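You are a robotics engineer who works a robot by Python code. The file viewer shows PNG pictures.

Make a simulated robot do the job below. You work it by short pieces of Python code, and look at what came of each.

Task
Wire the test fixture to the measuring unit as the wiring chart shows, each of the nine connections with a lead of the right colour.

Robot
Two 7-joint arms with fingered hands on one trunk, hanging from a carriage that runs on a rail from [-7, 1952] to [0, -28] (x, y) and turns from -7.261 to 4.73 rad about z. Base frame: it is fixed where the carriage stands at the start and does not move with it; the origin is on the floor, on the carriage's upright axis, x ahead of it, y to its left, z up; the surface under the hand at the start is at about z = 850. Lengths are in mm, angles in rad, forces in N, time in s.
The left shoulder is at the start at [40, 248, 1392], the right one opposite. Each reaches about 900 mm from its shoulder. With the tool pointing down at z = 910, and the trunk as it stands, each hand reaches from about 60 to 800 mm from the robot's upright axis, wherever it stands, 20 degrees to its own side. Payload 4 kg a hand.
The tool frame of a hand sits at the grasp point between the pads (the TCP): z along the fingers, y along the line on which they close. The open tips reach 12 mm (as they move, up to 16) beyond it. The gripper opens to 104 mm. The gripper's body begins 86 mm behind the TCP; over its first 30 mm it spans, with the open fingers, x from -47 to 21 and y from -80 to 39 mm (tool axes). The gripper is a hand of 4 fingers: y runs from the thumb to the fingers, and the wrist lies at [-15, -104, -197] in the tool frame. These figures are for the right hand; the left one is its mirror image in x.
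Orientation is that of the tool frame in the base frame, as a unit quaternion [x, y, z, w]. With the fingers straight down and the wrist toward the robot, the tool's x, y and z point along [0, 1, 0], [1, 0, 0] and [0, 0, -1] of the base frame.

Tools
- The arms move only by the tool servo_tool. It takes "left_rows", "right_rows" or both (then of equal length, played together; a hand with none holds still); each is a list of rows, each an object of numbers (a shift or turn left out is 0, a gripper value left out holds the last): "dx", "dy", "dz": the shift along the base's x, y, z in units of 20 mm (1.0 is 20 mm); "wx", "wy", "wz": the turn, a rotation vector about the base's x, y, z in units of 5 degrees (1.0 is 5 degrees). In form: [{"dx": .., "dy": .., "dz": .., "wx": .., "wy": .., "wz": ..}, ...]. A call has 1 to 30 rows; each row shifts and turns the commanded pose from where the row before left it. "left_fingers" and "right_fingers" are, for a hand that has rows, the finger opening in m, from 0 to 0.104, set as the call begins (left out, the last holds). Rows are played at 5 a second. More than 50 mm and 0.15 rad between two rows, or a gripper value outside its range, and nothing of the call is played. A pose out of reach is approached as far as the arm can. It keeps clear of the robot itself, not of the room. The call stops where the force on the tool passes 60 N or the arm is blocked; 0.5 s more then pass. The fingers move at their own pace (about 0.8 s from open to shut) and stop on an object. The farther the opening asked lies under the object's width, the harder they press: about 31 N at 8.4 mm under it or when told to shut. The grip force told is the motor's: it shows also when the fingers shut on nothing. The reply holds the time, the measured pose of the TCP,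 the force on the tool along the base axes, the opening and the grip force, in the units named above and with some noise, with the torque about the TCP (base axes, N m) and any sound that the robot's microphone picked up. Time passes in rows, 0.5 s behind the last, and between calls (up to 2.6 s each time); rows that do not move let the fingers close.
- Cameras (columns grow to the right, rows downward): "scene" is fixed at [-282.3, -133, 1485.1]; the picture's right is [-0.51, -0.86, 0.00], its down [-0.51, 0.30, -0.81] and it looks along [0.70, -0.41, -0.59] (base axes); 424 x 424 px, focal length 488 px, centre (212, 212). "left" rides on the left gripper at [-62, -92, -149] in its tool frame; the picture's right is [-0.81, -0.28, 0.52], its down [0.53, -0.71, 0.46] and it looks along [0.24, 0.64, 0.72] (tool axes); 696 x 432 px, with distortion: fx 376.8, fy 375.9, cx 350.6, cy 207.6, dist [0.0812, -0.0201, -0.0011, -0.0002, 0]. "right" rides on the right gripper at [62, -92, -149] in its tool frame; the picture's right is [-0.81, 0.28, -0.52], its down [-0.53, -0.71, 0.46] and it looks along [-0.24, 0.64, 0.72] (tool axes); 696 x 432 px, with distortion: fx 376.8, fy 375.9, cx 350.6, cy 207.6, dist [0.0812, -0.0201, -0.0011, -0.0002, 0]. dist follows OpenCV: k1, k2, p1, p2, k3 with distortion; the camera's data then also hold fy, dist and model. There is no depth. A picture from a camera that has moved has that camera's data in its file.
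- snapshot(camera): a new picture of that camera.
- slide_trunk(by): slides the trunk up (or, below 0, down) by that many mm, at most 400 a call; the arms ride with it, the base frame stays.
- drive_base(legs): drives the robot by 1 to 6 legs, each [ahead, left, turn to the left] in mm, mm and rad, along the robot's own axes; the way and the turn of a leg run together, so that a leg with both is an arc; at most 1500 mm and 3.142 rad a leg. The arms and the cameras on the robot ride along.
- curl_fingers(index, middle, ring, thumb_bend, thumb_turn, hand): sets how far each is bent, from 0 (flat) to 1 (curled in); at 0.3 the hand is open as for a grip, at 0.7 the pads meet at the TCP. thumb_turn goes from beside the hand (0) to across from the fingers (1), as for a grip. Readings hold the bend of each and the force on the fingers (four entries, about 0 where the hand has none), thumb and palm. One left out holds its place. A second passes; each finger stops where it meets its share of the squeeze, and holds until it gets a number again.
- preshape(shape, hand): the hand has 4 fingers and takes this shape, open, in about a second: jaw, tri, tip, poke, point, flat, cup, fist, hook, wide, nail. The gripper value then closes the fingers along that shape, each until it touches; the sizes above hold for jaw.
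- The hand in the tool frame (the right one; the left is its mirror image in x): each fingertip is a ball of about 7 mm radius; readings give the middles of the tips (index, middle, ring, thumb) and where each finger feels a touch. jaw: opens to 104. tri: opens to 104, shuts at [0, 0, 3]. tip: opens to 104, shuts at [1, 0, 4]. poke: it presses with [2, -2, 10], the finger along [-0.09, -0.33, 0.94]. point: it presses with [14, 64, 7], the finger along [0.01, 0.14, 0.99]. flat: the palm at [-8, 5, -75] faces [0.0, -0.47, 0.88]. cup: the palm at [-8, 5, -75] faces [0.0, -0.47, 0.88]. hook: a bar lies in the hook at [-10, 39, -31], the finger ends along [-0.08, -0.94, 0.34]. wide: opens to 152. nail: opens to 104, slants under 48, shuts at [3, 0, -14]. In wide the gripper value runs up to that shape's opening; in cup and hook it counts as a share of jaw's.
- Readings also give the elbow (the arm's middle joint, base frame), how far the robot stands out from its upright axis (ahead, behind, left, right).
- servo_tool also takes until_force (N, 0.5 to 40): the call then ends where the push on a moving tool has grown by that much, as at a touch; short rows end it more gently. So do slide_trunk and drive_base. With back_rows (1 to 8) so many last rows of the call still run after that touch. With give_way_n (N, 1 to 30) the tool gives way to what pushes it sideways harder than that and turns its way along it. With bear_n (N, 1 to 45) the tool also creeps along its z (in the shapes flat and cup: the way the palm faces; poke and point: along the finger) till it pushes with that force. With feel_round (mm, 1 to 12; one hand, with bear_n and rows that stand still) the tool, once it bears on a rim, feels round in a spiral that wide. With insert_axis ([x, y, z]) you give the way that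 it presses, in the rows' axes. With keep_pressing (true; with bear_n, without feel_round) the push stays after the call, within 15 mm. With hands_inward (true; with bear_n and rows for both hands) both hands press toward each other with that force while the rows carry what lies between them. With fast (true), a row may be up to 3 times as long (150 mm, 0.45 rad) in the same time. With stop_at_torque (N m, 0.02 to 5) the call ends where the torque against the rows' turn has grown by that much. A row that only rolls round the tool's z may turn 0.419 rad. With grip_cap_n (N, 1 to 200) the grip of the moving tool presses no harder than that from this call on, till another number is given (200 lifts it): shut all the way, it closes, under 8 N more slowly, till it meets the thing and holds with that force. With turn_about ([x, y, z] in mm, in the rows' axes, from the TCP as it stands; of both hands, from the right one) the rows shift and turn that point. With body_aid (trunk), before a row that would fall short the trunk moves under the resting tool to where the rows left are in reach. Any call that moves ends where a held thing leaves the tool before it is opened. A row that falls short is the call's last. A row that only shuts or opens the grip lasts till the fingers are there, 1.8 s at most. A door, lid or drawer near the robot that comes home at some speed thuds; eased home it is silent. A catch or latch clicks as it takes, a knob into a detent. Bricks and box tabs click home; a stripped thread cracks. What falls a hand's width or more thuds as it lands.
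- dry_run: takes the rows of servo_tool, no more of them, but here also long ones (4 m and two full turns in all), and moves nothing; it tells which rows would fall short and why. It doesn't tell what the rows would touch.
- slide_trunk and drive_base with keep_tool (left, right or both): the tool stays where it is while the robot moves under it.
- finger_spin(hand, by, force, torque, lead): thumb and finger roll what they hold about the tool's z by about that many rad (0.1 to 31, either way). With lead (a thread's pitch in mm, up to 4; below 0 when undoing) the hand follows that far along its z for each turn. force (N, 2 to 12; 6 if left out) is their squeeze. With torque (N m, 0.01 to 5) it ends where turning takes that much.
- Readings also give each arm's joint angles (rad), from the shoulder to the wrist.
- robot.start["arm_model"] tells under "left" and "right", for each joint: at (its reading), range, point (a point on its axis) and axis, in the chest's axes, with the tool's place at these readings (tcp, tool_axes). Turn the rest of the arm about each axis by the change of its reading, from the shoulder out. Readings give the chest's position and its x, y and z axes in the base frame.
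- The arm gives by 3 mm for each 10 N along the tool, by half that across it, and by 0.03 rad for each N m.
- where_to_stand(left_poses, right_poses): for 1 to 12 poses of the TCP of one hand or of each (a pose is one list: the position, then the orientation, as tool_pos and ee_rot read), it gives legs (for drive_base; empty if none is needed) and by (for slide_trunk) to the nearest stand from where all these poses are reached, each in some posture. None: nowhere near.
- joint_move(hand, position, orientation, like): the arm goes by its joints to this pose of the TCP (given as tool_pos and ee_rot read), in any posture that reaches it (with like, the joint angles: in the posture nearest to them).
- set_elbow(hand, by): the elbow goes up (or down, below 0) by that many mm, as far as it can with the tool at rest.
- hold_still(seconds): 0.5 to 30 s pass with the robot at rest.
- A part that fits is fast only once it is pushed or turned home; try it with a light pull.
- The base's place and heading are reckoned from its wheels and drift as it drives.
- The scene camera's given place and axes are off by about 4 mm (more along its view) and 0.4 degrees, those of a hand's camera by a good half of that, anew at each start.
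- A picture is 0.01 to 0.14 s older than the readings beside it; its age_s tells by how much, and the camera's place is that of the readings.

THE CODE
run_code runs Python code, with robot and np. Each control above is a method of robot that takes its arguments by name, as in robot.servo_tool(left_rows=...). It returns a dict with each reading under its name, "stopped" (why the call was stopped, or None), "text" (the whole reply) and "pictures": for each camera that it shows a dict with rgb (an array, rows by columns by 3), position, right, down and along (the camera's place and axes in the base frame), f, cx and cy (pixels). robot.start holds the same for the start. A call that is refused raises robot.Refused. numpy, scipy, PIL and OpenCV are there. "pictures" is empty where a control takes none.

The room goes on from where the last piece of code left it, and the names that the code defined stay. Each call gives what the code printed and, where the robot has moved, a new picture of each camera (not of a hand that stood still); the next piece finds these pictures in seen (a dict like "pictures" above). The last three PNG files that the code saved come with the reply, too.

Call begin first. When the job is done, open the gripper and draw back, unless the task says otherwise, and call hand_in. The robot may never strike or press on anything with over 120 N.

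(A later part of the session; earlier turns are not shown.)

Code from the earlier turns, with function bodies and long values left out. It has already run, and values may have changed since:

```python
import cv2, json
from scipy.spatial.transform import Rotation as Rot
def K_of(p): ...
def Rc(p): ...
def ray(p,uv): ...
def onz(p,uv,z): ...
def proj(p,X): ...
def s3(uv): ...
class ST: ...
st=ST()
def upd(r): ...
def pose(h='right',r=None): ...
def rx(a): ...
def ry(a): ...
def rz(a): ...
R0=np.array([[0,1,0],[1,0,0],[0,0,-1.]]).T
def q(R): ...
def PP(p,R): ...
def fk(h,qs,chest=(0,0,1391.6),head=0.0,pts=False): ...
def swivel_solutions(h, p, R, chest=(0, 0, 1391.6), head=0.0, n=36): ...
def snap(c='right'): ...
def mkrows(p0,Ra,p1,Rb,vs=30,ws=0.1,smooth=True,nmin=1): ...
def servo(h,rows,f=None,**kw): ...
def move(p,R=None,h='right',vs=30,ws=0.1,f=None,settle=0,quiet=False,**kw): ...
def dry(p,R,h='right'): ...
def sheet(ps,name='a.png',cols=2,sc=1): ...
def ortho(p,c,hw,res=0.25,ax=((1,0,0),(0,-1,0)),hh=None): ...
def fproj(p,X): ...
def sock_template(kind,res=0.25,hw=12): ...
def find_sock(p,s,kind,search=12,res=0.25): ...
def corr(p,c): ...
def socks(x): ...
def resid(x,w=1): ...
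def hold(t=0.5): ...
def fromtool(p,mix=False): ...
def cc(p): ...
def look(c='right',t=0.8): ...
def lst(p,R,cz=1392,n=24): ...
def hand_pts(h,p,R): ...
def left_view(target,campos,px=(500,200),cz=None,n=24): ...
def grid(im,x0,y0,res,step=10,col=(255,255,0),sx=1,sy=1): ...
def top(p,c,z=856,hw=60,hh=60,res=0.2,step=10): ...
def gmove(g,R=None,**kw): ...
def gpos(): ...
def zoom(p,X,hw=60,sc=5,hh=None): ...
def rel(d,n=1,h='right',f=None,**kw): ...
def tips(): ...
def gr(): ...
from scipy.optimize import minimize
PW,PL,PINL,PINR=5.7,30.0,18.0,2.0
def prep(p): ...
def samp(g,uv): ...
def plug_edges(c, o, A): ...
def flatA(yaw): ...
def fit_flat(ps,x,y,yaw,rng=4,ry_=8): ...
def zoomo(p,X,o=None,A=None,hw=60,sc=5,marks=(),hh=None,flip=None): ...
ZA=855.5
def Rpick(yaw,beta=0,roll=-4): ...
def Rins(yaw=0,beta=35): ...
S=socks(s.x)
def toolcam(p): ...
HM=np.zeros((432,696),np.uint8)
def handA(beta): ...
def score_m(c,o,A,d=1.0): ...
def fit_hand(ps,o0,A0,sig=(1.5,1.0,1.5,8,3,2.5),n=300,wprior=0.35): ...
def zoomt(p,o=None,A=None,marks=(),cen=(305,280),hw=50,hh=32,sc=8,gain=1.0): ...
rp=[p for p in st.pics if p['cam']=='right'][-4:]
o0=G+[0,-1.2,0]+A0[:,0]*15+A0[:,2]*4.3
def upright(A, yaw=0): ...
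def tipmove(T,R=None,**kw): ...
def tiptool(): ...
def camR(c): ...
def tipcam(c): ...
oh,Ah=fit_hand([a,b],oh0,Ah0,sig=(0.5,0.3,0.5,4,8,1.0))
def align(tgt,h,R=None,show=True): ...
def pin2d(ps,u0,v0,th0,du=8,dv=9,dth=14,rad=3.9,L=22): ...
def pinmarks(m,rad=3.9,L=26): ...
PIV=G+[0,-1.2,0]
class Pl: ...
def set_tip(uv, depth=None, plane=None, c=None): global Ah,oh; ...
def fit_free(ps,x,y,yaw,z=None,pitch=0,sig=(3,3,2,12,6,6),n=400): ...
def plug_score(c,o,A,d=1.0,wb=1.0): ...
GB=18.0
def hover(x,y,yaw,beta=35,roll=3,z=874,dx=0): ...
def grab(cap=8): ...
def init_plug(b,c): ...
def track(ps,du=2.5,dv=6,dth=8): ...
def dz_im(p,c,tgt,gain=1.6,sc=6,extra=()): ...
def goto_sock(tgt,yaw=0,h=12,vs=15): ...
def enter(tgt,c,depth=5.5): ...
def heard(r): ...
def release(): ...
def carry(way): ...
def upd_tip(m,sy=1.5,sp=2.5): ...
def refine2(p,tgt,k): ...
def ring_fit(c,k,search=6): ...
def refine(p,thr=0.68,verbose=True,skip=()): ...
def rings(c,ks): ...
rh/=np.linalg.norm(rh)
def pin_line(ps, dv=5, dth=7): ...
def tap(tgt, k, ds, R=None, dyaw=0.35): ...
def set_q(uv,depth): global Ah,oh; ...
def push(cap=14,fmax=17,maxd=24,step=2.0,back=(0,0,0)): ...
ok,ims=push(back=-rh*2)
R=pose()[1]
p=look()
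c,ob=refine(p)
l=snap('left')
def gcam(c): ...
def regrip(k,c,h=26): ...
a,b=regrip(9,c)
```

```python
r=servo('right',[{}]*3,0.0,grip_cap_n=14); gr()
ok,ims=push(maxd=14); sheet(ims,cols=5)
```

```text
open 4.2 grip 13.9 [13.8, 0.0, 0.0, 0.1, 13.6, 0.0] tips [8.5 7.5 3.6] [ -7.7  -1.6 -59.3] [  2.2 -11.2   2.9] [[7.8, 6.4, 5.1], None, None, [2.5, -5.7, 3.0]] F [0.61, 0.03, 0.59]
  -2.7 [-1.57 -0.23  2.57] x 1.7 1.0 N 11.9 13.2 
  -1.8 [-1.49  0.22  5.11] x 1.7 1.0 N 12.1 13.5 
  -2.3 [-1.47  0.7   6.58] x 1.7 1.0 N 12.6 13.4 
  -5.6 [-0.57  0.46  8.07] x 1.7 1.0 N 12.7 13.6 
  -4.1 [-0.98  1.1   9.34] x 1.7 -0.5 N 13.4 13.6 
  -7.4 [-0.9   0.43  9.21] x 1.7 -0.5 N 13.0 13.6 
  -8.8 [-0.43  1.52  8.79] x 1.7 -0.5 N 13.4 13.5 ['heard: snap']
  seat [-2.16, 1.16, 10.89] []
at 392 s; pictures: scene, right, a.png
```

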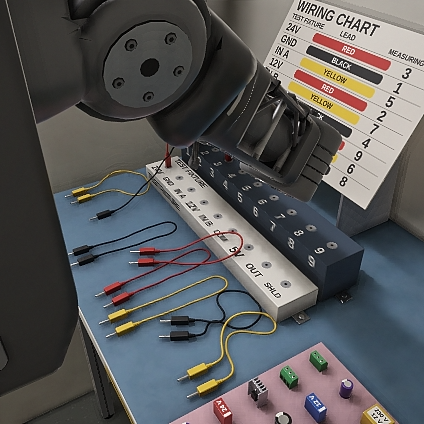

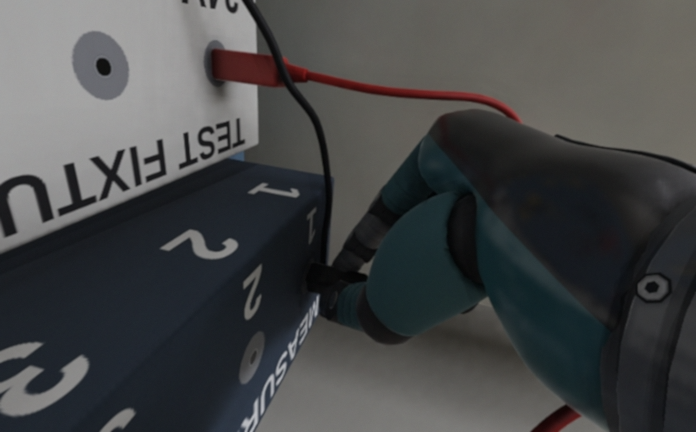

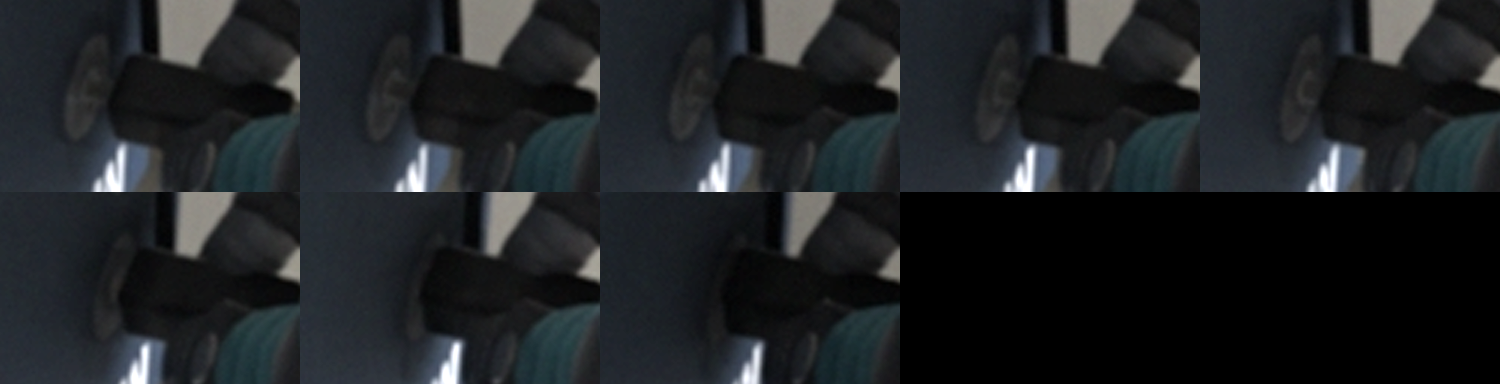

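```python
r=servo('right',[dict(dz=-1.5/40)]*2+[{}]*3); print(r['right_mean force'],heard(r)); st.used.add(9)
rel((0,0,5),2); servo('right',[{}]*3,0.024); R=pose()[1]
r=rel(-R[:,2]*30,4,until_force=4); a=look(); c,ob=refine(a); gr()
r=rel(rz(25)@[-15,130,5],10,until_force=3); b=look(); gr(); l=snap('left')
sheet([zoomo(a,S[9]+[0,0,15],hw=50,hh=31,sc=7),b,l['rgb'][::-1,::-1]])
```

```text
[-2.41, 2.35, 13.2] []
socks [1, 10] [1. 1.] x [ 0.4  -1.45 -1.62  0.37 -0.2   1.42] res [0.14 0.09]
open 23.3 grip 0.1 [0.0, 0.0, 0.0, 0.0, 0.0, 0.0] tips [ 0.4 18.7  4.7] [ -9.4  -4.7 -46.7] [  1.8 -19.9   2.5] None F [0.09, 0.2, 0.09]
open 23.3 grip 0.1 [0.0, 0.0, 0.0, 0.0, 0.0, 0.1] tips [ 0.4 18.7  4.7] [ -9.4  -4.7 -46.7] [  1.8 -19.9   2.5] None F [0.14, 0.05, -0.06]
at 404 s; pictures: scene, right, a.png
```

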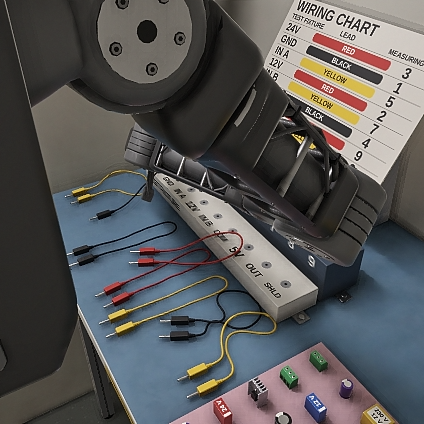

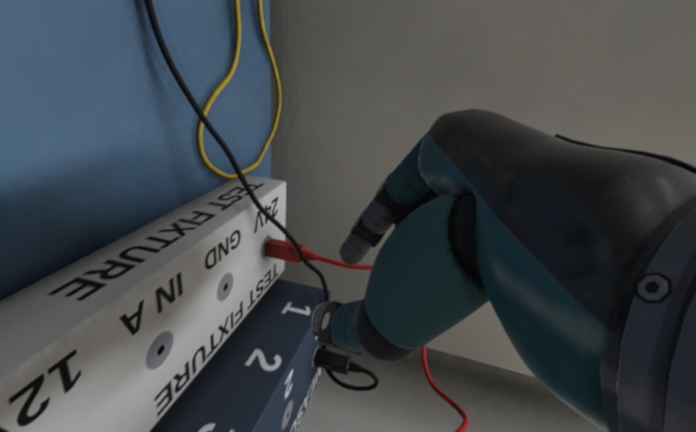

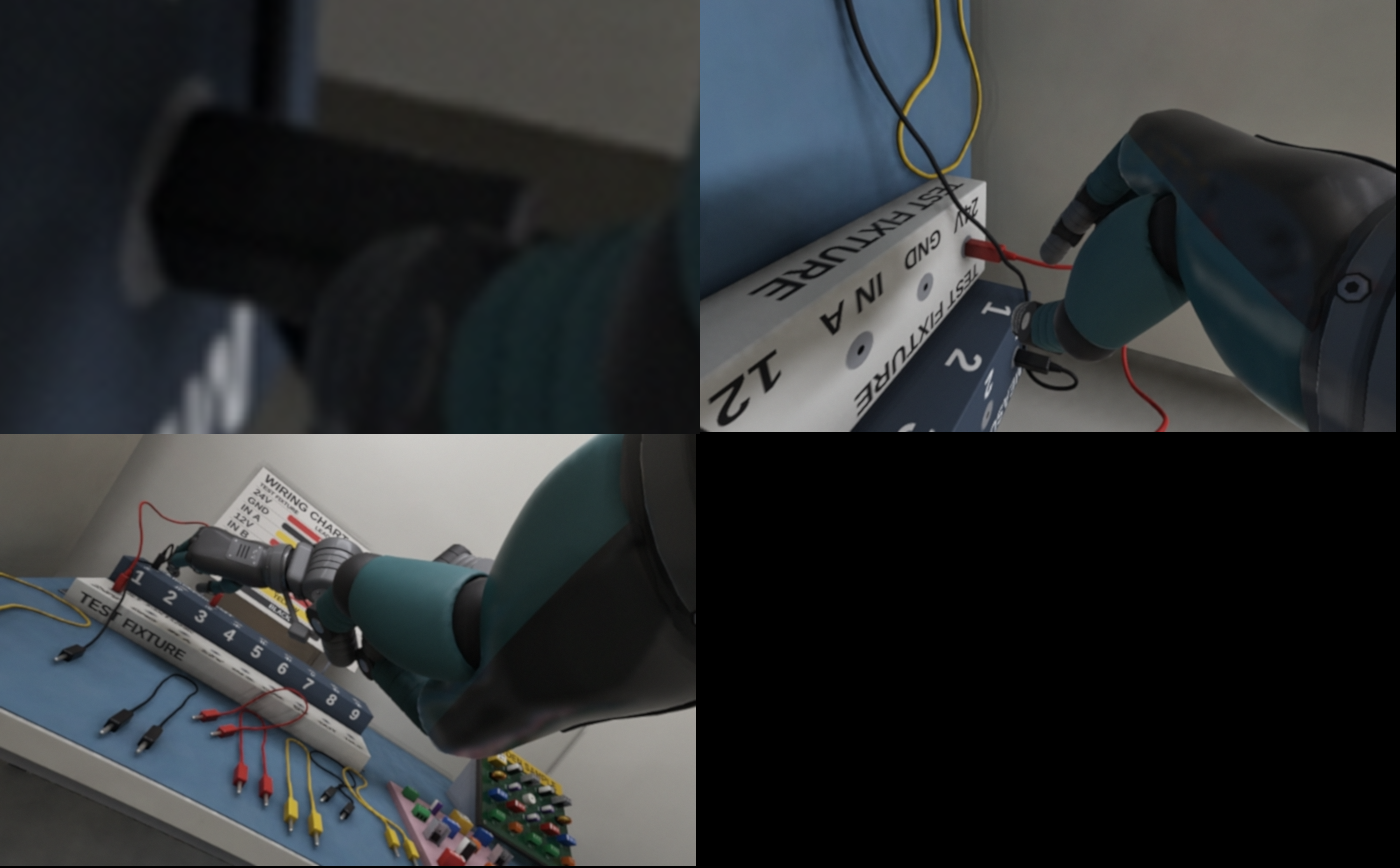

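```python
move((480,-420,990),Rins(10),quiet=True)
gmove((370,-430,960),Rpick(0,0,0),f=0.019,grip_cap_n=5); a=look()
for x,y,w in ((408,-387,-28),(379,-372,-28),(349,-295,5),(317,-298,5),(477,-276,0),(446,-277,0)):
    v,o,A,sc=fit_flat([a],x,y,w,rng=6); print(v,round(sc,1))
sheet([top(a,(460,-390),hw=170,hh=130,res=0.4,step=20)],cols=1)
```

```text
right at [ 369.6 -430.8  961.9] err [-0.4 -0.5 -1.6] 0.36 deg F [0.0, -0.1, -0.4] q [-0.61  0.6   0.39  2.14  0.67 -0.99  0.05] el [-89.1, -440.0, 1162.1]
[ 409.96 -389.55  -28.85] 30.7
[ 381.29 -374.39  -28.79] 27.4
[ 349.26 -290.79    6.78] 8.2
[ 316.29 -294.02   10.99] 3.6
[ 479.94 -277.77   -4.1 ] 31.6
[ 447.5  -277.18   -1.18] 27.3
at 409 s; pictures: scene, right, a.png
```

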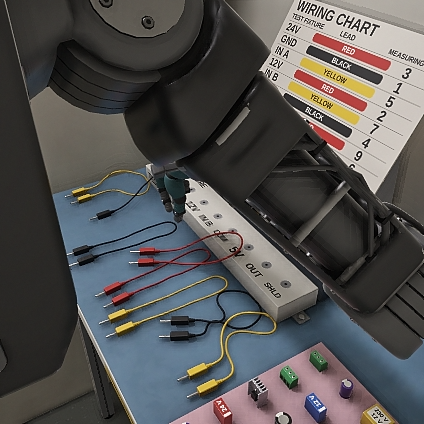

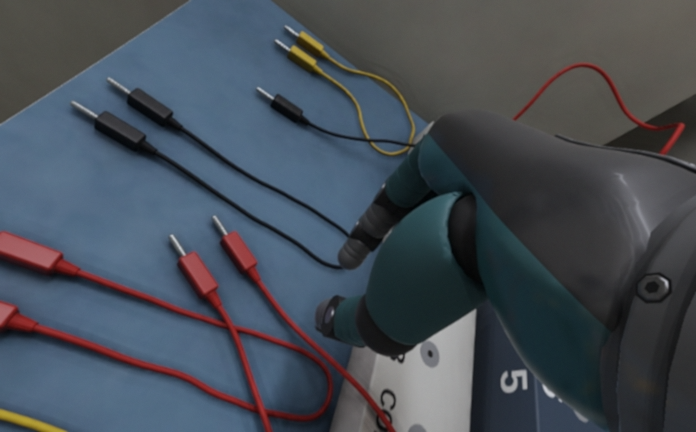

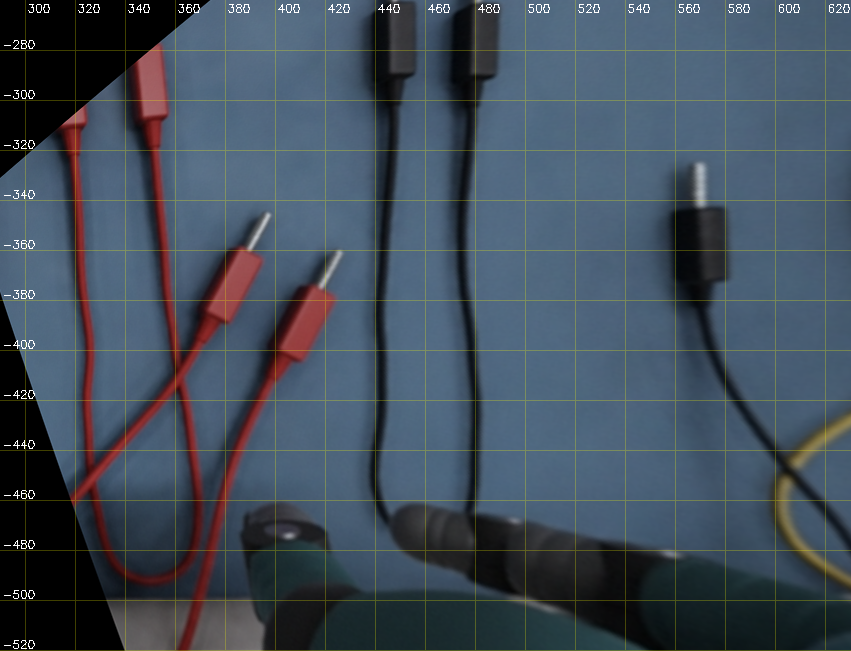

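```python
def grab(cap=9):
    d=Pl.d; g=gpos()
    gmove((g[0]+d[0],g[1]+d[1],g[2]-4),Rpick(Pl.v[2],Pl.beta,Pl.roll),vs=3,ws=0.03,quiet=True)
    r=rel((0,0,862-gpos()[2]),3,until_force=4)
    r=servo('right',[{}]*8,bear_n=4); gr(); print('down',gpos())
    a=snap()
    r=servo('right',[{}]*8,0.0,grip_cap_n=5,bear_n=4); print('shut',gpos(),r['right_finger forces'])
    b=snap(); Pl.Rg=pose()[1]; Pl.zg=gpos()[2]
    r=rel((0,0,12),4); r=servo('right',[{}]*5,0.0,grip_cap_n=cap); gr()
    c=snap()
    return a,b,c
p,o,A=hover(410,-389.5,-29,beta=40,dx=0.8); im0=zoomo(p,o,o,A,hw=55,hh=35,sc=4)
if abs(Pl.v[2]+29)<5 and np.hypot(*Pl.d[:2])<4:
    a,b,c=grab(); init_plug(b,c); Pl.ref=b
    sheet([im0]+[zoomt(x,cen=(315,280),hw=55,hh=35,sc=4) for x in (a,b,c)],cols=4)
else: sheet([im0])
```

```text
plug [ 408.7  -388.47  -27.84] score 23.3 shift [ -0.66   1.02 -19.21] gpos [ 408.58 -392.46  874.22] gcam [ 408.66 -392.52  874.71]
open 17.0 grip 0.1 [4.1, 0.0, 0.0, 0.0, 0.0, 0.0] tips [-0.4 15.8  3.8] [ -9.2  -3.2 -47.1] [ -0.3 -17.9   3.1] [[-5.0, 16.1, 11.1], None, None, None] F [-0.64, -1.19, 2.68]
down [ 409.66 -388.65  858.72]
shut [ 409.86 -389.55  860.82] [8.2, 0.0, 0.0, 0.1, 8.0, 0.0]
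open 4.5 grip 4.2 [5.1, 0.0, 0.0, 0.0, 5.0, 0.0] tips [ 1.7 11.   4.8] [ -8.2  -3.  -54.7] [  0.6 -11.1   3. ] [[0.3, 6.8, 5.3], None, None, [-0.1, -5.8, 2.9]] F [0.04, -0.14, -0.5]
nominal [24.56 -1.08 29.02] seen [21.43 -0.54 26.35] used [21.32 -0.27 26.86] [285.98 276.51  10.59] 28.3
tip [22.74 -0.79 26.07] depth 203.7 (first 204.9) reach 31.8 (first 31.4) beta 37.2 yaw -1.1
at 422 s; pictures: scene, right, a.png
```

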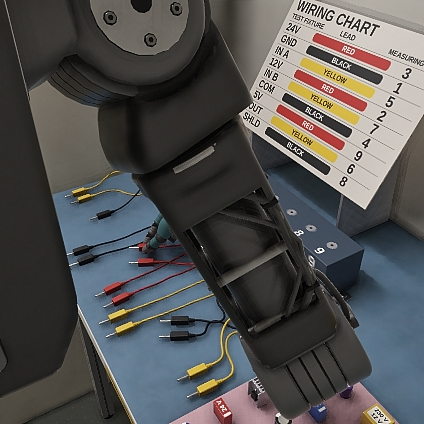

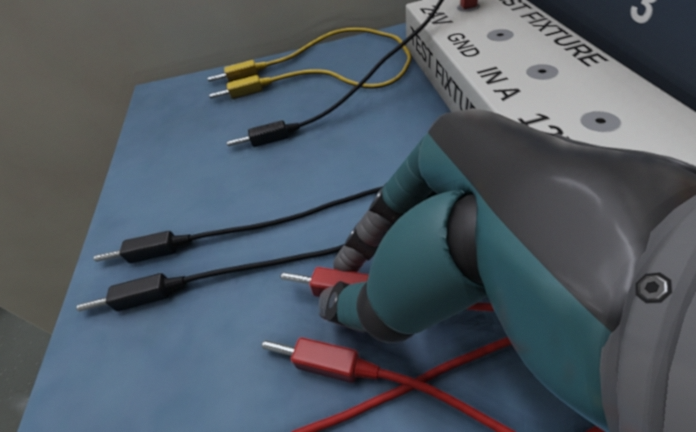

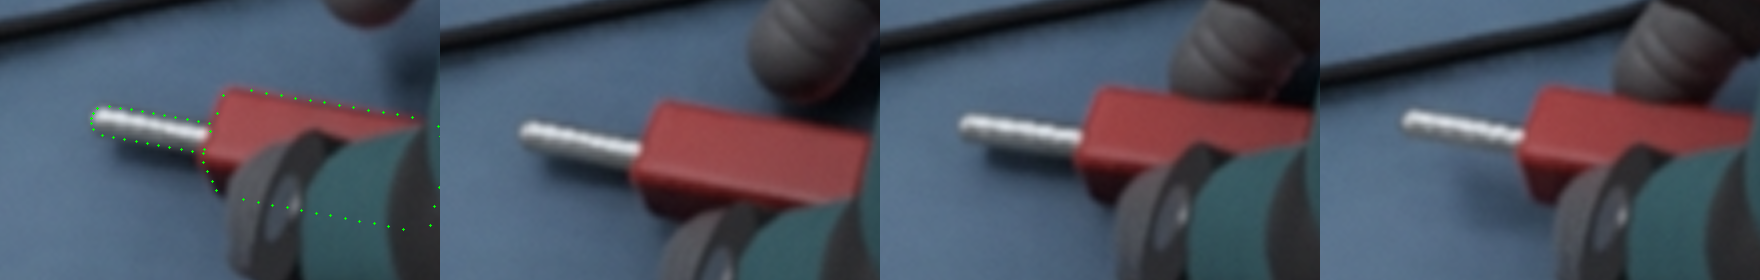

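```python
c_=cc(b); v,o,A,sc=fit_flat([b],381.3,-374.4,-29); print(v,sc)
def plan(p,o,A,z,res=0.06):
    cen=o*[1,1,0]+[0,0,z]-A[:,0]*10
    im=ortho(cc(p),cen,36,res,ax=(-A[:,0],A[:,1]),hh=11)[0]
    return grid(im,-26,-11,res,2)
ims=[plan(b,o,A,ZA),plan(b,o,A,ZA+5.5)]
q_=[x for x in st.pics if x['cam']=='right' and abs(x['tp'][0]-369.6)<3 and abs(x['tp'][1]+431)<3][-1]
v,o,A,sc=fit_flat([q_],381.3,-374.4,-29); ims+=[plan(q_,o,A,ZA),plan(q_,o,A,ZA+5.5)]
sheet(ims,cols=1)
```

```text
[ 378.96 -374.18  -28.93] 23.481581136584282
at 422 s; pictures: a.png
```

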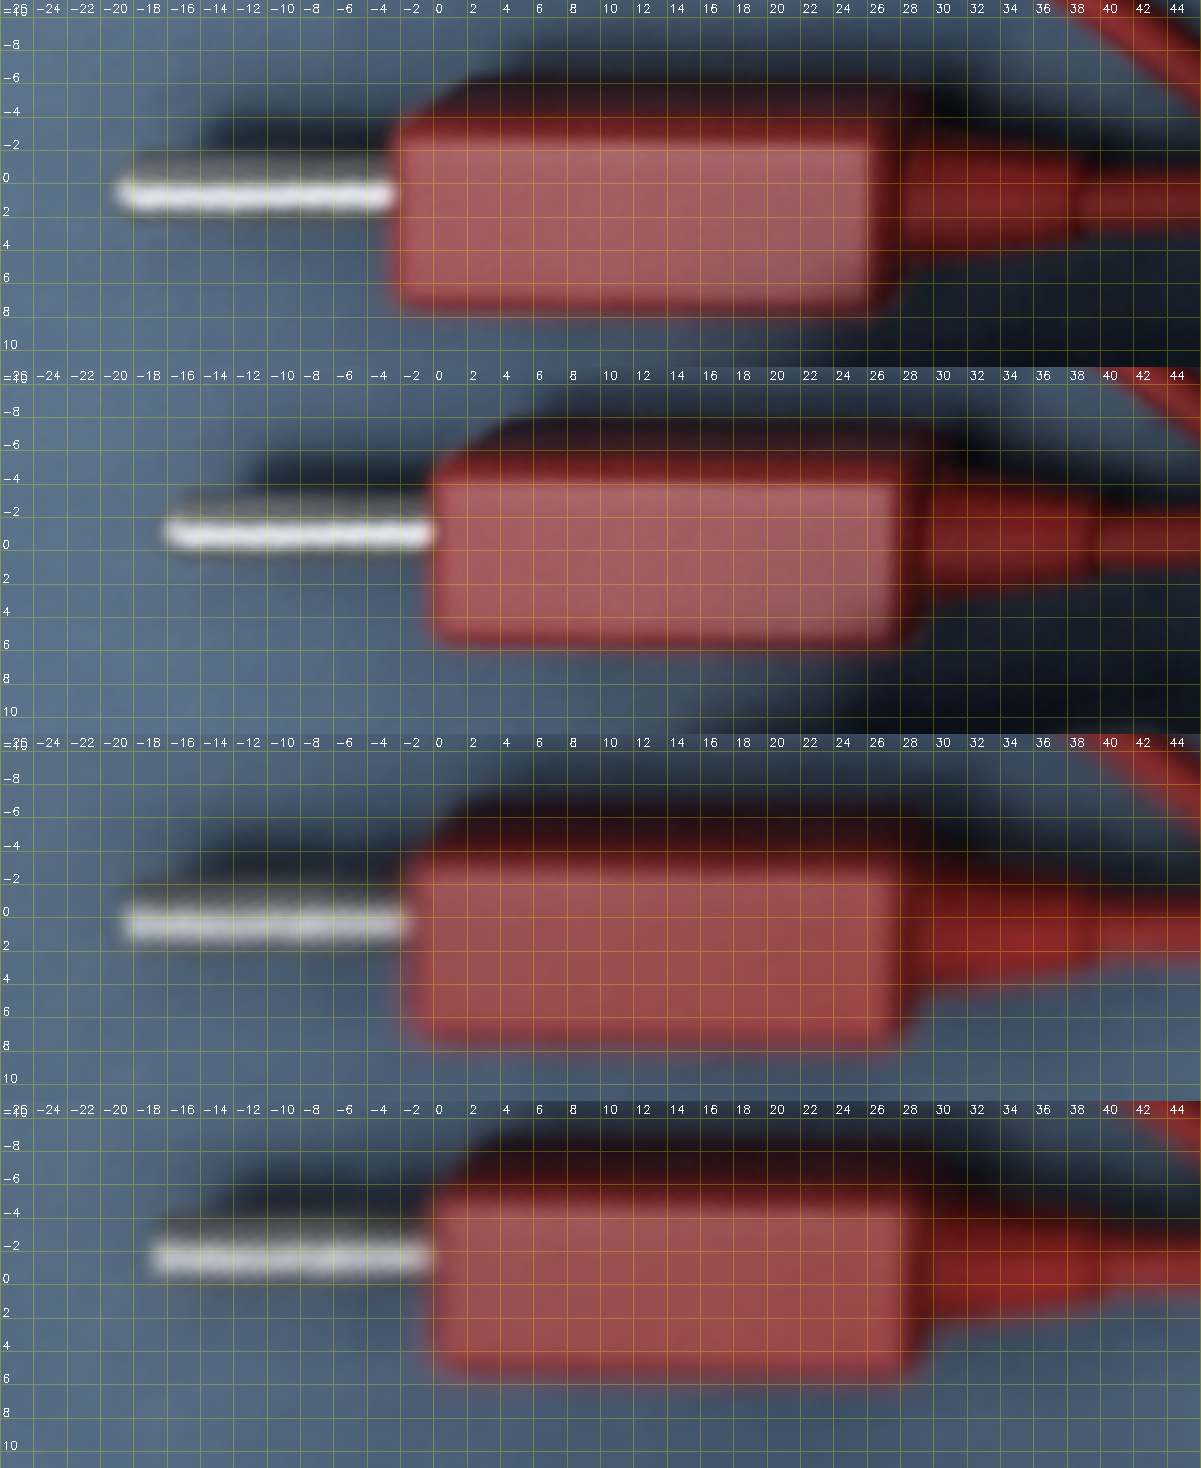

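```python
PW,PRD,PL,PINL=5.85,1.4,30.0,19.0
def plug_edges(c,o,A):
    a,b,d=A.T; w=PW-PRD
    C=np.array([o+s*w*b+t*w*d-l*a for s in (-1,1) for t in (-1,1) for l in (PRD,PL-PRD)])
    uv=fproj(c,C); rpx=PRD*c['f']/((o-c['position'])@c['along'])
    idx=cv2.convexHull(uv.astype(np.float32),returnPoints=False).ravel(); cen=uv.mean(0)
    P=[];N=[];Wt=[]
    for i in range(len(idx)):
        i0,i1=idx[i],idx[(i+1)%len(idx)]; u0,u1=uv[i0],uv[i1]; long_=(i0%2)!=(i1%2)
        n=12 if long_ else 7; t=np.linspace(0,1,n)[:,None]; e=u1-u0; le=np.linalg.norm(e)+1e-6; nn=np.array([e[1],-e[0]])/le
        if nn@(u0-cen)<0: nn=-nn
        P.append(u0+t*e+nn*rpx); N.append(np.tile(nn,(n,1))); Wt.append(np.full(n,min(1.0,le/n/(2.5 if long_ else 1.5))))
    P=np.vstack(P);N=np.vstack(N);Wt=np.concatenate(Wt)
    v=o+a*9-c['position']; s=np.cross(a,v); s/=np.linalg.norm(s)
    t=np.linspace(3,PINL-2.5,10)[:,None]; ax=fproj(c,o+t*a); PP_=[];NN=[]
    for sg in (1,-1):
        e=fproj(c,o+t*a+sg*PINR*s); n=e-ax; n/=np.linalg.norm(n,axis=1)[:,None]; PP_.append(e); NN.append(n)
    v/=np.linalg.norm(v); ap=a-v*(a@v); ap/=np.linalg.norm(ap); ce=o+a*(PINL-PINR)
    th=np.radians([-45,-20,0,20,45])[:,None]; e=fproj(c,ce+PINR*(np.cos(th)*ap+np.sin(th)*s)); n=e-fproj(c,ce); n/=np.linalg.norm(n,axis=1)[:,None]; PP_.append(e); NN.append(n)
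    return P,N,Wt,np.vstack(PP_),np.vstack(NN),ax
def relc(g,P,N,d):
    a,b=samp(g,P+d*N),samp(g,P-d*N); return np.linalg.norm(a-b,axis=1)/(0.25*(a.sum(1)+b.sum(1))/3*2+30)
def score_m(c,o,A,d=1.0):
    g=prep(c); P,N,Wt,Q,M,ax=plug_edges(c,o,A)
    vis=1-HM[np.clip(P[:,1].round().astype(int),0,431),np.clip(P[:,0].round().astype(int),0,695)]
    wp=np.r_[np.ones(20),np.full(5,0.6)]
    return 1.5*((np.tanh(relc(g,P,N,d)/0.7)-0.25)*Wt*vis).sum()+(np.tanh(relc(g,Q,M,d)/0.5)*wp).sum()
def fit_grip(ps,A0,T0,start=None,sig=(1.5,0.7,0.6,10,9,3.5),n=250,wprior=0.3,verbose=True):
    # A0,T0: pose at the pick (tip sphere centre); turns are about the pinch point
    cs=[]
    for p in ps: prep(p); cs.append(toolcam(p))
    sig=np.array(sig)
    def mk(v):
        Rm=A0@Rot.from_rotvec(np.radians(v[3:]*sig[3:]*[0,1,1])).as_matrix()@A0.T
        A=Rm@A0@Rot.from_rotvec(np.radians([v[3]*sig[3],0,0])).as_matrix(); T=PIV+Rm@(T0-PIV+A0@(v[:3]*sig[:3]))
        return T-A[:,0]*(PINL-PINR),A
    def f(v,d=1.0):
        o,A=mk(v); return -np.mean([score_m(c,o,A,d) for c in cs])+wprior*(v**2).sum()
    rs=np.random.RandomState(1); T=rs.normal(0,1,(n,6)); T[0]=0
    if start is not None: T[1:n//2]=start+0.35*T[1:n//2]; T[1]=start
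    sc=np.array([f(t,1.5) for t in T]); res=[]
    for t in T[np.argsort(sc)[:4]]:
        res.append(minimize(f,t,method='Nelder-Mead',options=dict(xatol=0.02,fatol=0.02,maxfev=600,initial_simplex=t+np.r_[np.zeros((1,6)),0.5*np.eye(6)])))
    b=min(res,key=lambda r:r.fun); o,A=mk(b.x); T=o+A[:,0]*(PINL-PINR); dep=np.linalg.norm(T-cs[0]['position'])
    if verbose: print('fit',np.round([r.fun for r in res],1),b.x*sig,'depth %.1f'%dep,fproj(cs[0],T)[0],'beta %.1f yaw %.1f'%(np.degrees(np.arctan2(A[2,0],A[0,0])),np.degrees(np.arcsin(A[1,0]))))
    return o,A,b.x
def near(x,y,z,tol=4): return [p for p in st.pics if p['cam']=='right' and np.abs(p['tp']-[x,y,z]).max()<tol]
import time; t0=time.time()
A35=handA(35); ims=[]
for nm,ps,T0 in (('red U3 true 200.8',near(510,-626,1007)[:1]+near(510.9,-627.2,986.6,1.5)[:1]+near(508.9,-628.6,981,2.5)[:1],o0+A35[:,0]*17),
              ('red F1 true 202.8',[p for p in st.pics if p['cam']=='right' and abs(p['tp'][0]-621)<4 and abs(p['tp'][1]+532)<8 and 932<p['tp'][2]<950][:2],np.array([26.26,-1.08,26.35])),
              ('black U1 true 195.6 .. 193.5',[p for p in st.pics if p['cam']=='right' and abs(p['tp'][0]-621)<12 and abs(p['tp'][1]+630)<12 and 980<p['tp'][2]<1000 and p['tR'][2,2]>-0.6][:4],np.array([24.89,-0.5,25.76]))):
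    print(nm)
    for p in ps:
        o,A,x=fit_grip([p],A35,T0); ims.append(zoomt(p,o,A,gain=2,sc=5,cen=(305,275),hw=40,hh=28))
print(time.time()-t0); sheet(ims,cols=4)
```

```text
red U3 true 200.8
fit [-25.6 -26.4 -25.7 -27.3] [ 0.3   0.28  0.15  3.04 -6.28 -1.17] depth 205.4 [283.51 279.07] beta 41.3 yaw -1.2
fit [-27.3 -27.2 -27.2 -27. ] [-0.05  0.17  0.06  2.47 -3.49 -2.19] depth 203.7 [282.48 278.43] beta 38.5 yaw -2.2
fit [-27.7 -27.7 -27.7 -28.1] [ 0.18  0.37  0.17  0.19 -3.95 -3.15] depth 203.9 [282.06 279.3 ] beta 38.9 yaw -3.1
red F1 true 202.8
fit [-29.2 -29.7 -29.5 -29.4] [ 0.37  0.43 -0.11 -2.48  0.17 -1.69] depth 202.9 [276.44 273.38] beta 34.8 yaw -1.7
fit [-25.2 -24.  -24.6 -24.1] [ 0.5   0.33 -0.26 -2.65 -4.68  1.05] depth 205.7 [279.15 274.  ] beta 39.7 yaw 1.0
black U1 true 195.6 .. 193.5
fit [-35.  -34.8 -34.7 -34.7] [ 0.73  0.37  0.1   1.3  10.37  1.42] depth 199.2 [278.09 263.95] beta 24.6 yaw 1.4
fit [-33.8 -33.7 -33.9 -33.9] [ 0.68  0.38 -0.18  6.3  10.34  0.66] depth 198.7 [277.8  264.39] beta 24.7 yaw 0.7
fit [-29.4 -32.5 -32.5 -32.5] [ 0.31  0.62 -0.32  2.62  9.49  2.71] depth 199.6 [279.87 262.8 ] beta 25.5 yaw 2.7
fit [-34.6 -35.  -34.5 -35. ] [ 0.61  0.35  0.15 -0.8  13.81  2.91] depth 197.9 [278.71 260.54] beta 21.2 yaw 2.9
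40.681291580200195
at 422 s; pictures: a.png
```

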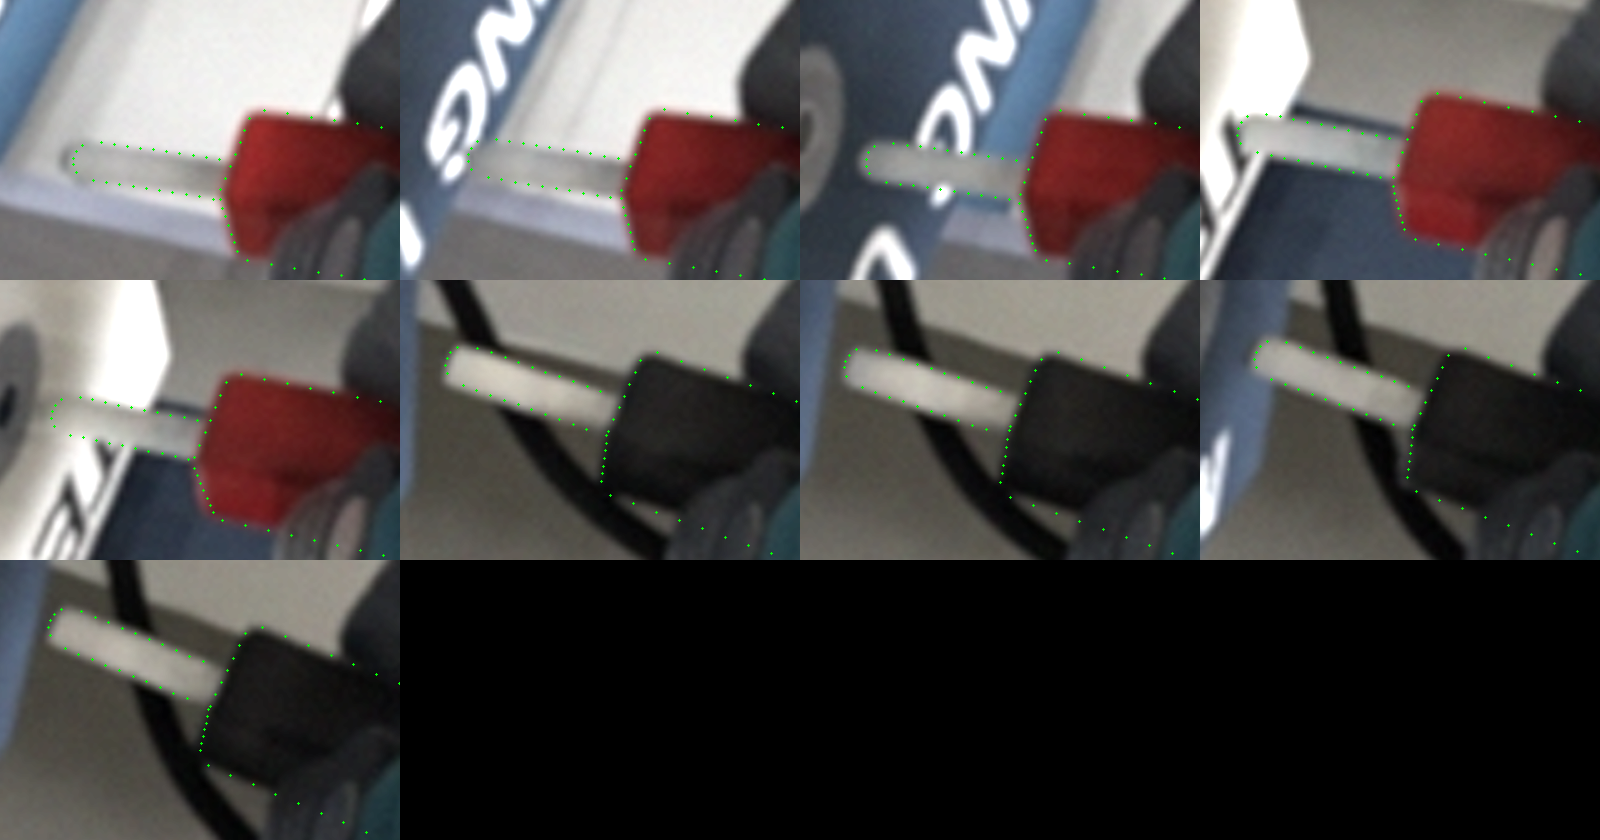

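```python
DB=2.3
def use_fit(o,A):
    global oh,Ah
    tc=toolcam(rp[0]); T=o+A[:,0]*(PINL-PINR); d=T-tc['position']; dep=np.linalg.norm(d); uv=fproj(tc,[T,T-10*A[:,0]])
    Ah=A; oh=o-d/dep*DB; Pl.depth=dep-DB; e=uv[1]-uv[0]; Pl.m=np.r_[uv[0],np.degrees(np.arctan2(e[1],e[0]))]; Pl.fit=(o,A)
def set_q(uv,depth):
    global oh
    tc=toolcam(rp[0]); T=tc['position']+ray(tc,[uv])[0]*depth; oh=T-Ah[:,0]*(PINL-PINR); Pl.depth=depth
def init_plug(b,c):
    A=Pl.Rg.T@flatA(Pl.v[2]); a=A[:,0]; y=np.array([0,1.,0]); y=y-a*(a@y); y/=np.linalg.norm(y); Pl.A0=np.array([a,y,np.cross(a,y)]).T
    up=Pl.Rg.T@[0,0,1]; Tn=PIV+a*(GB+PINL-PINR)-up*3.7
    o,A,x=fit_grip([b],Pl.A0,Tn,sig=(3,1,0.4,4,0.8,2)); Pl.T0=Tn+Pl.A0@[x[0]*3,0,0]; print('pinch %.1f from the front'%(GB+x[0]*3)); Pl.d0=203
    o,A,Pl.x=fit_grip([c],Pl.A0,Pl.T0); use_fit(o,A)
def refit(ps):
    o,A,Pl.x=fit_grip(ps,Pl.A0,Pl.T0,start=Pl.x); use_fit(o,A)
def showfit(p,gain=1.8,sc=5): return zoomt(p,*Pl.fit,gain=gain,sc=sc,cen=(305,276),hw=40,hh=28)
def carry(way,fit=False):
    out=[]
    for i,(g,R) in enumerate(way):
        r=gmove(g,R,vs=15,ws=0.07,quiet=True)
        if r['stopped'] or st.r['right_finger forces'][0]<2: print('CARRY STOP'); break
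    p=look(); gr(); refit([p]); return p
init_plug(b,c); ims=[showfit(c,1.2)]
p=carry([((420,-400,905),rz(-20)@rx(10)@R0),((435,-430,935),rz(-8)@rx(-25)@R0),((450,-480,960),Rins(0,40))]); ims.append(showfit(p))
tgt=S[3]; Pl.iyaw=0
def over(k,yaw,h=11,vs=15,via=True):
    Pl.iyaw=yaw; tgt=S[k]
    if via: r=tipmove(tgt+[0,0,h+12],upright(Ah,yaw),vs=vs,ws=0.07,quiet=True,until_force=4)
    r=tipmove(tgt+[0,0,h],upright(Ah,yaw),vs=6,ws=0.04,quiet=True,until_force=4)
    p=look(t=1.2); gr(); c,ob=refine(p); refit([p]); print('tip-target',tipcam(c)-tgt,'tilt %.1f'%np.degrees(np.arccos(-(pose()[1]@Ah[:,0])[2])))
    return p,c
p,c=over(3,0); ims.append(showfit(p)); sheet(ims,cols=3)
```

```text
fit [-27.9 -27.9 -27.  -26.4] [-2.65  1.17 -0.08 -0.07 -0.65 -2.02] depth 204.8 [283.14 277.  ] beta 40.8 yaw -2.1
pinch 15.3 from the front
fit [-22.7 -23.  -23.3 -23.3] [-0.02  0.86 -0.32 -0.42 -2.47  0.31] depth 205.8 [284.58 276.29] beta 42.6 yaw 0.2
open 4.8 grip 4.2 [5.5, 0.0, 0.0, 0.1, 5.5, 0.1] tips [ 0.6 11.2  3.7] [ -8.2  -3.  -54.7] [ -0.8 -12.2   2.6] [[0.3, 5.9, 4.7], None, None, [0.5, -6.3, 3.2]] F [-0.25, 0.21, 0.01]
fit [-25.1 -25.1 -25.1 -25.1] [ 0.17  0.14 -0.08 -2.43  1.35  0.6 ] depth 204.2 [282.5  274.96] beta 38.8 yaw 0.5
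open 4.8 grip 4.0 [5.5, 0.0, 0.0, 0.0, 5.5, 0.0] tips [ 0.6 11.2  3.7] [ -8.2  -3.  -54.7] [ -0.8 -12.2   2.6] [[0.7, 6.4, 4.0], None, None, [-0.7, -5.7, 3.3]] F [0.11, -0.1, -0.14]
socks [1, 2, 3, 4, 12] [1. 1. 1. 1. 1.] x [ 0.16  0.45 -1.41  2.13  0.27  0.82] res [0.08 0.21 0.12 0.18 0.17]
fit [-23.9 -23.9 -23.9 -23.7] [-0.14  0.24 -0.17 -4.2   1.65 -0.24] depth 203.7 [282.61 275.39] beta 38.5 yaw -0.3
tip-target [ 0.44  1.59 11.78] tilt 1.2
at 435 s; pictures: scene, right, a.png
```

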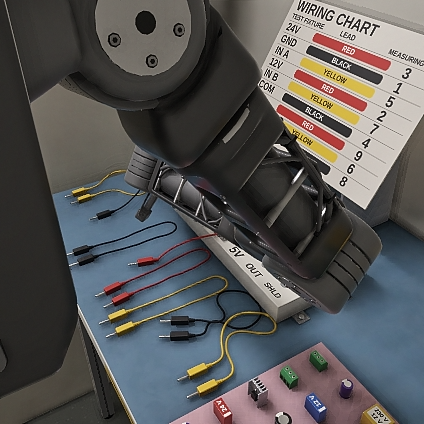

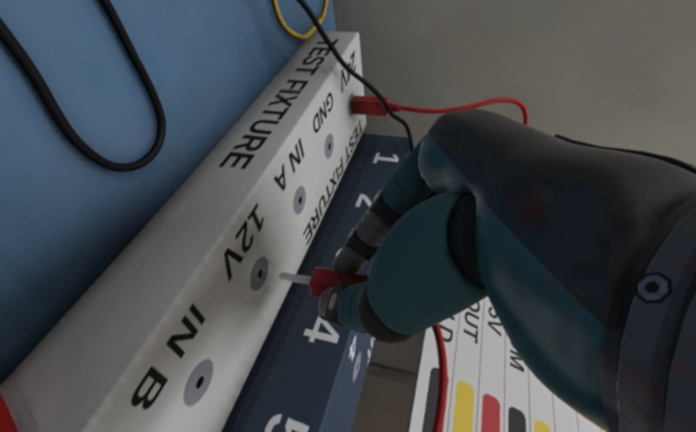

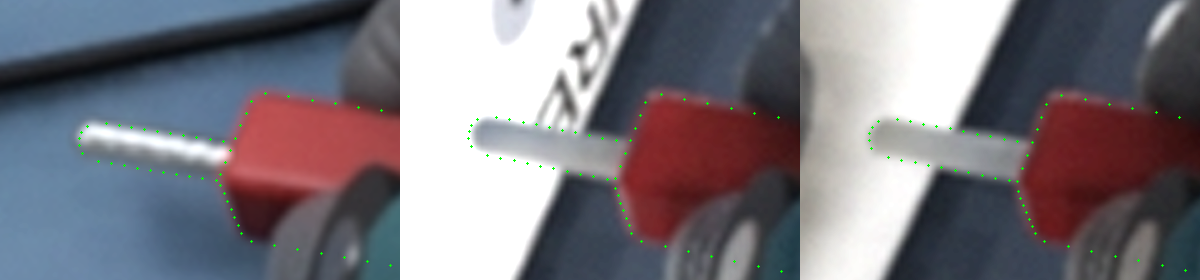

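```python
def find_hole(k,dss=(0,1.6,-1.6)):
    ims=[]
    for ds in dss:
        ok,im=tap(S[k],k,ds); ims.append(im)
        if ok: break
        rel((0,0,5),3)
    return ok,ims
def push(cap=14,fmax=16,maxd=19,step=2.0,back=(0,0,0)):
    z0=tiptool()[2]; ims=[]; F=np.array(st.r.get('right_mean force',[0,0,0])); ok=False; up=False; log=[]
    for i in range(18):
        d=np.clip(F[:2]*0.3,-0.6,0.6)+(np.array(back[:2])/2 if i<2 else 0)
        go=(not up) and (z0-tiptool()[2]>4 or F[2]>6.8); kw=dict(grip_cap_n=cap) if go else {}; up=up or go
        r=servo('right',[dict(dx=d[0]/40,dy=d[1]/40,dz=-step/40)]*2+[{}]*3,0.0 if go else None,**kw); F=np.array(r.get('right_mean force',r['right_wrist_force'])); T=np.array(r['right_fingertips']); h=heard(r)
        log.append('%.0f:%.1f'%(z0-tiptool()[2],F[2])+(str(h) if h else ''))
        if i%3==2: ims.append(zoomt(snap(),gain=1.8,cen=(315,276),sc=3))
        if any('snap' in x for x in h): ok=True; break
        if F[2]>fmax or z0-tiptool()[2]>maxd or abs(T[0,0]-T[3,0])>8 or r['stopped']: break
    if ok:
        for j in range(3):
            r=servo('right',[dict(dz=-1.5/40)]*2+[{}]*3); F=r['right_mean force']; log.append('seat %.1f'%F[2]+(str(heard(r)) if heard(r) else ''))
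            if F[2]>11.5: break
    ims.append(zoomt(snap(),gain=1.8,cen=(315,276),sc=3)); print('push',ok,' '.join(log)); gr()
    return ok,ims
ok,ims=find_hole(3)
if ok:
    ok,im2=push(); ims+=im2
sheet(ims,cols=4)
```

```text
e along -1.2 side 1.2 z 11.8 pin [282.61 275.39  10.23] 24 [1, 2, 3, 4, 12]
   e along -1.2 side -0.6 z 2.6 pin [282.61 275.39  10.23] 23 [1, 2, 3, 4, 12]
   e along -0.2 side 0.1 z 3.5 pin [282.68 274.99  11.73] 22 [1, 2, 3, 4, 12]
 tap ds 0.0 -> along 1.6 side 0.1 z -5.0 [-0.72, 0.45, 1.19]
push True -1:3.9 2:5.5 3:7.5 8:3.6 10:5.2 11:4.9 11:6.8 12:8.2 13:10.4 16:9.6['heard: snap'] seat 10.0 seat 9.9 seat 11.5
open 4.2 grip 13.9 [13.2, 0.1, 0.0, 0.0, 14.9, 0.0] tips [0.8 9.4 3.9] [ -7.9  -2.4 -57.9] [  1.3 -11.8   2.6] [[0.8, 5.8, 3.9], None, None, [0.9, -7.2, 3.4]] F [-1.6, 0.98, 11.54]
at 458 s; pictures: scene, right, a.png
```

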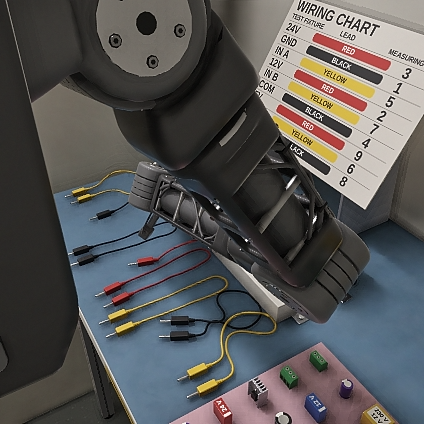

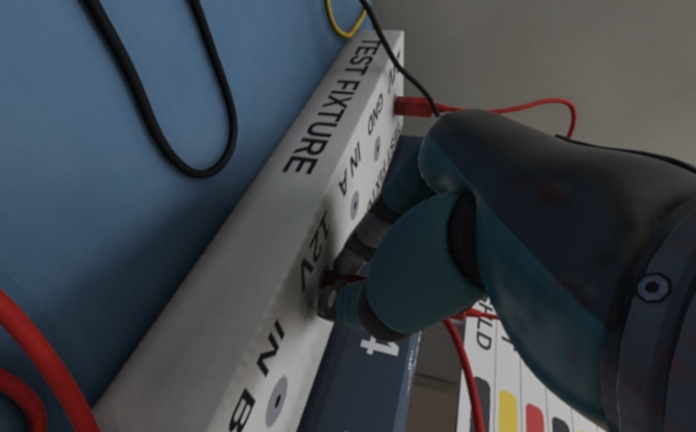

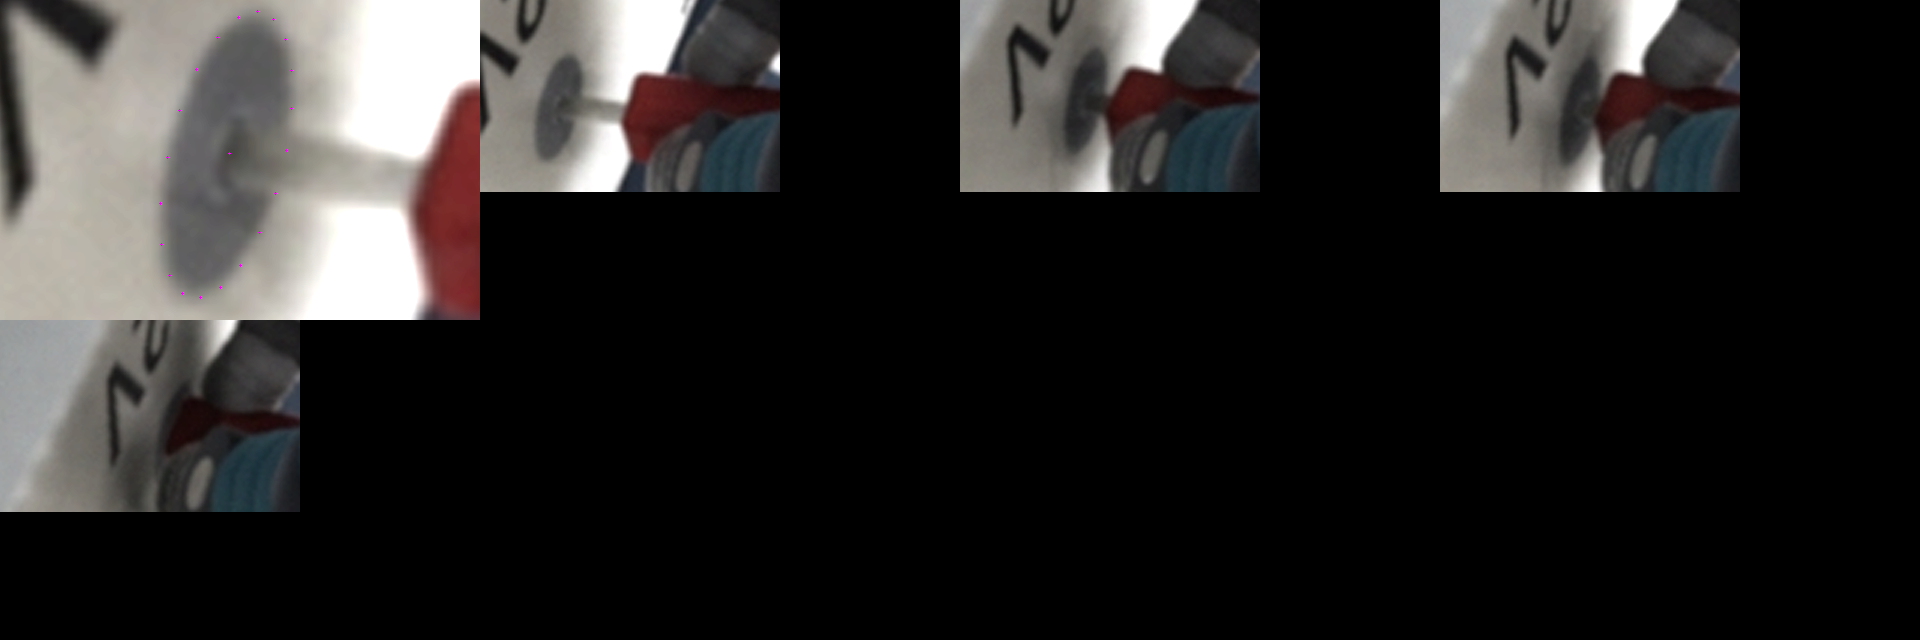

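```python
def release(k,far=(-10,45,25)):
    st.used.add(k)
    rel((0,0,5),2)
    servo('right',[{}]*3,0.024,grip_cap_n=5)
    R=pose()[1]
    r=rel(-R[:,2]*32,4,until_force=4)
    r=rel(rz(Pl.iyaw)@np.array(far,float),4,until_force=4); p=look(); return p
def seatview(p,k,gain=1.6):
    c,ob=refine(p,verbose=False); u=fproj(c,S[k]+[0,0,15])[0]
    return zoomt(p,gain=gain,cen=u,hw=40,hh=28,sc=6,marks=np.r_[rings(c,[k]),fproj(c,[S[k]+[0,0,30]])])
a=release(3); im=seatview(a,3)
move((420,-380,1010),Rins(0,45),quiet=True); b=look(); l=snap('left')
sheet([im,b,l['rgb'][::-1,::-1]])
```

```text
at 468 s; pictures: scene, right, a.png
```

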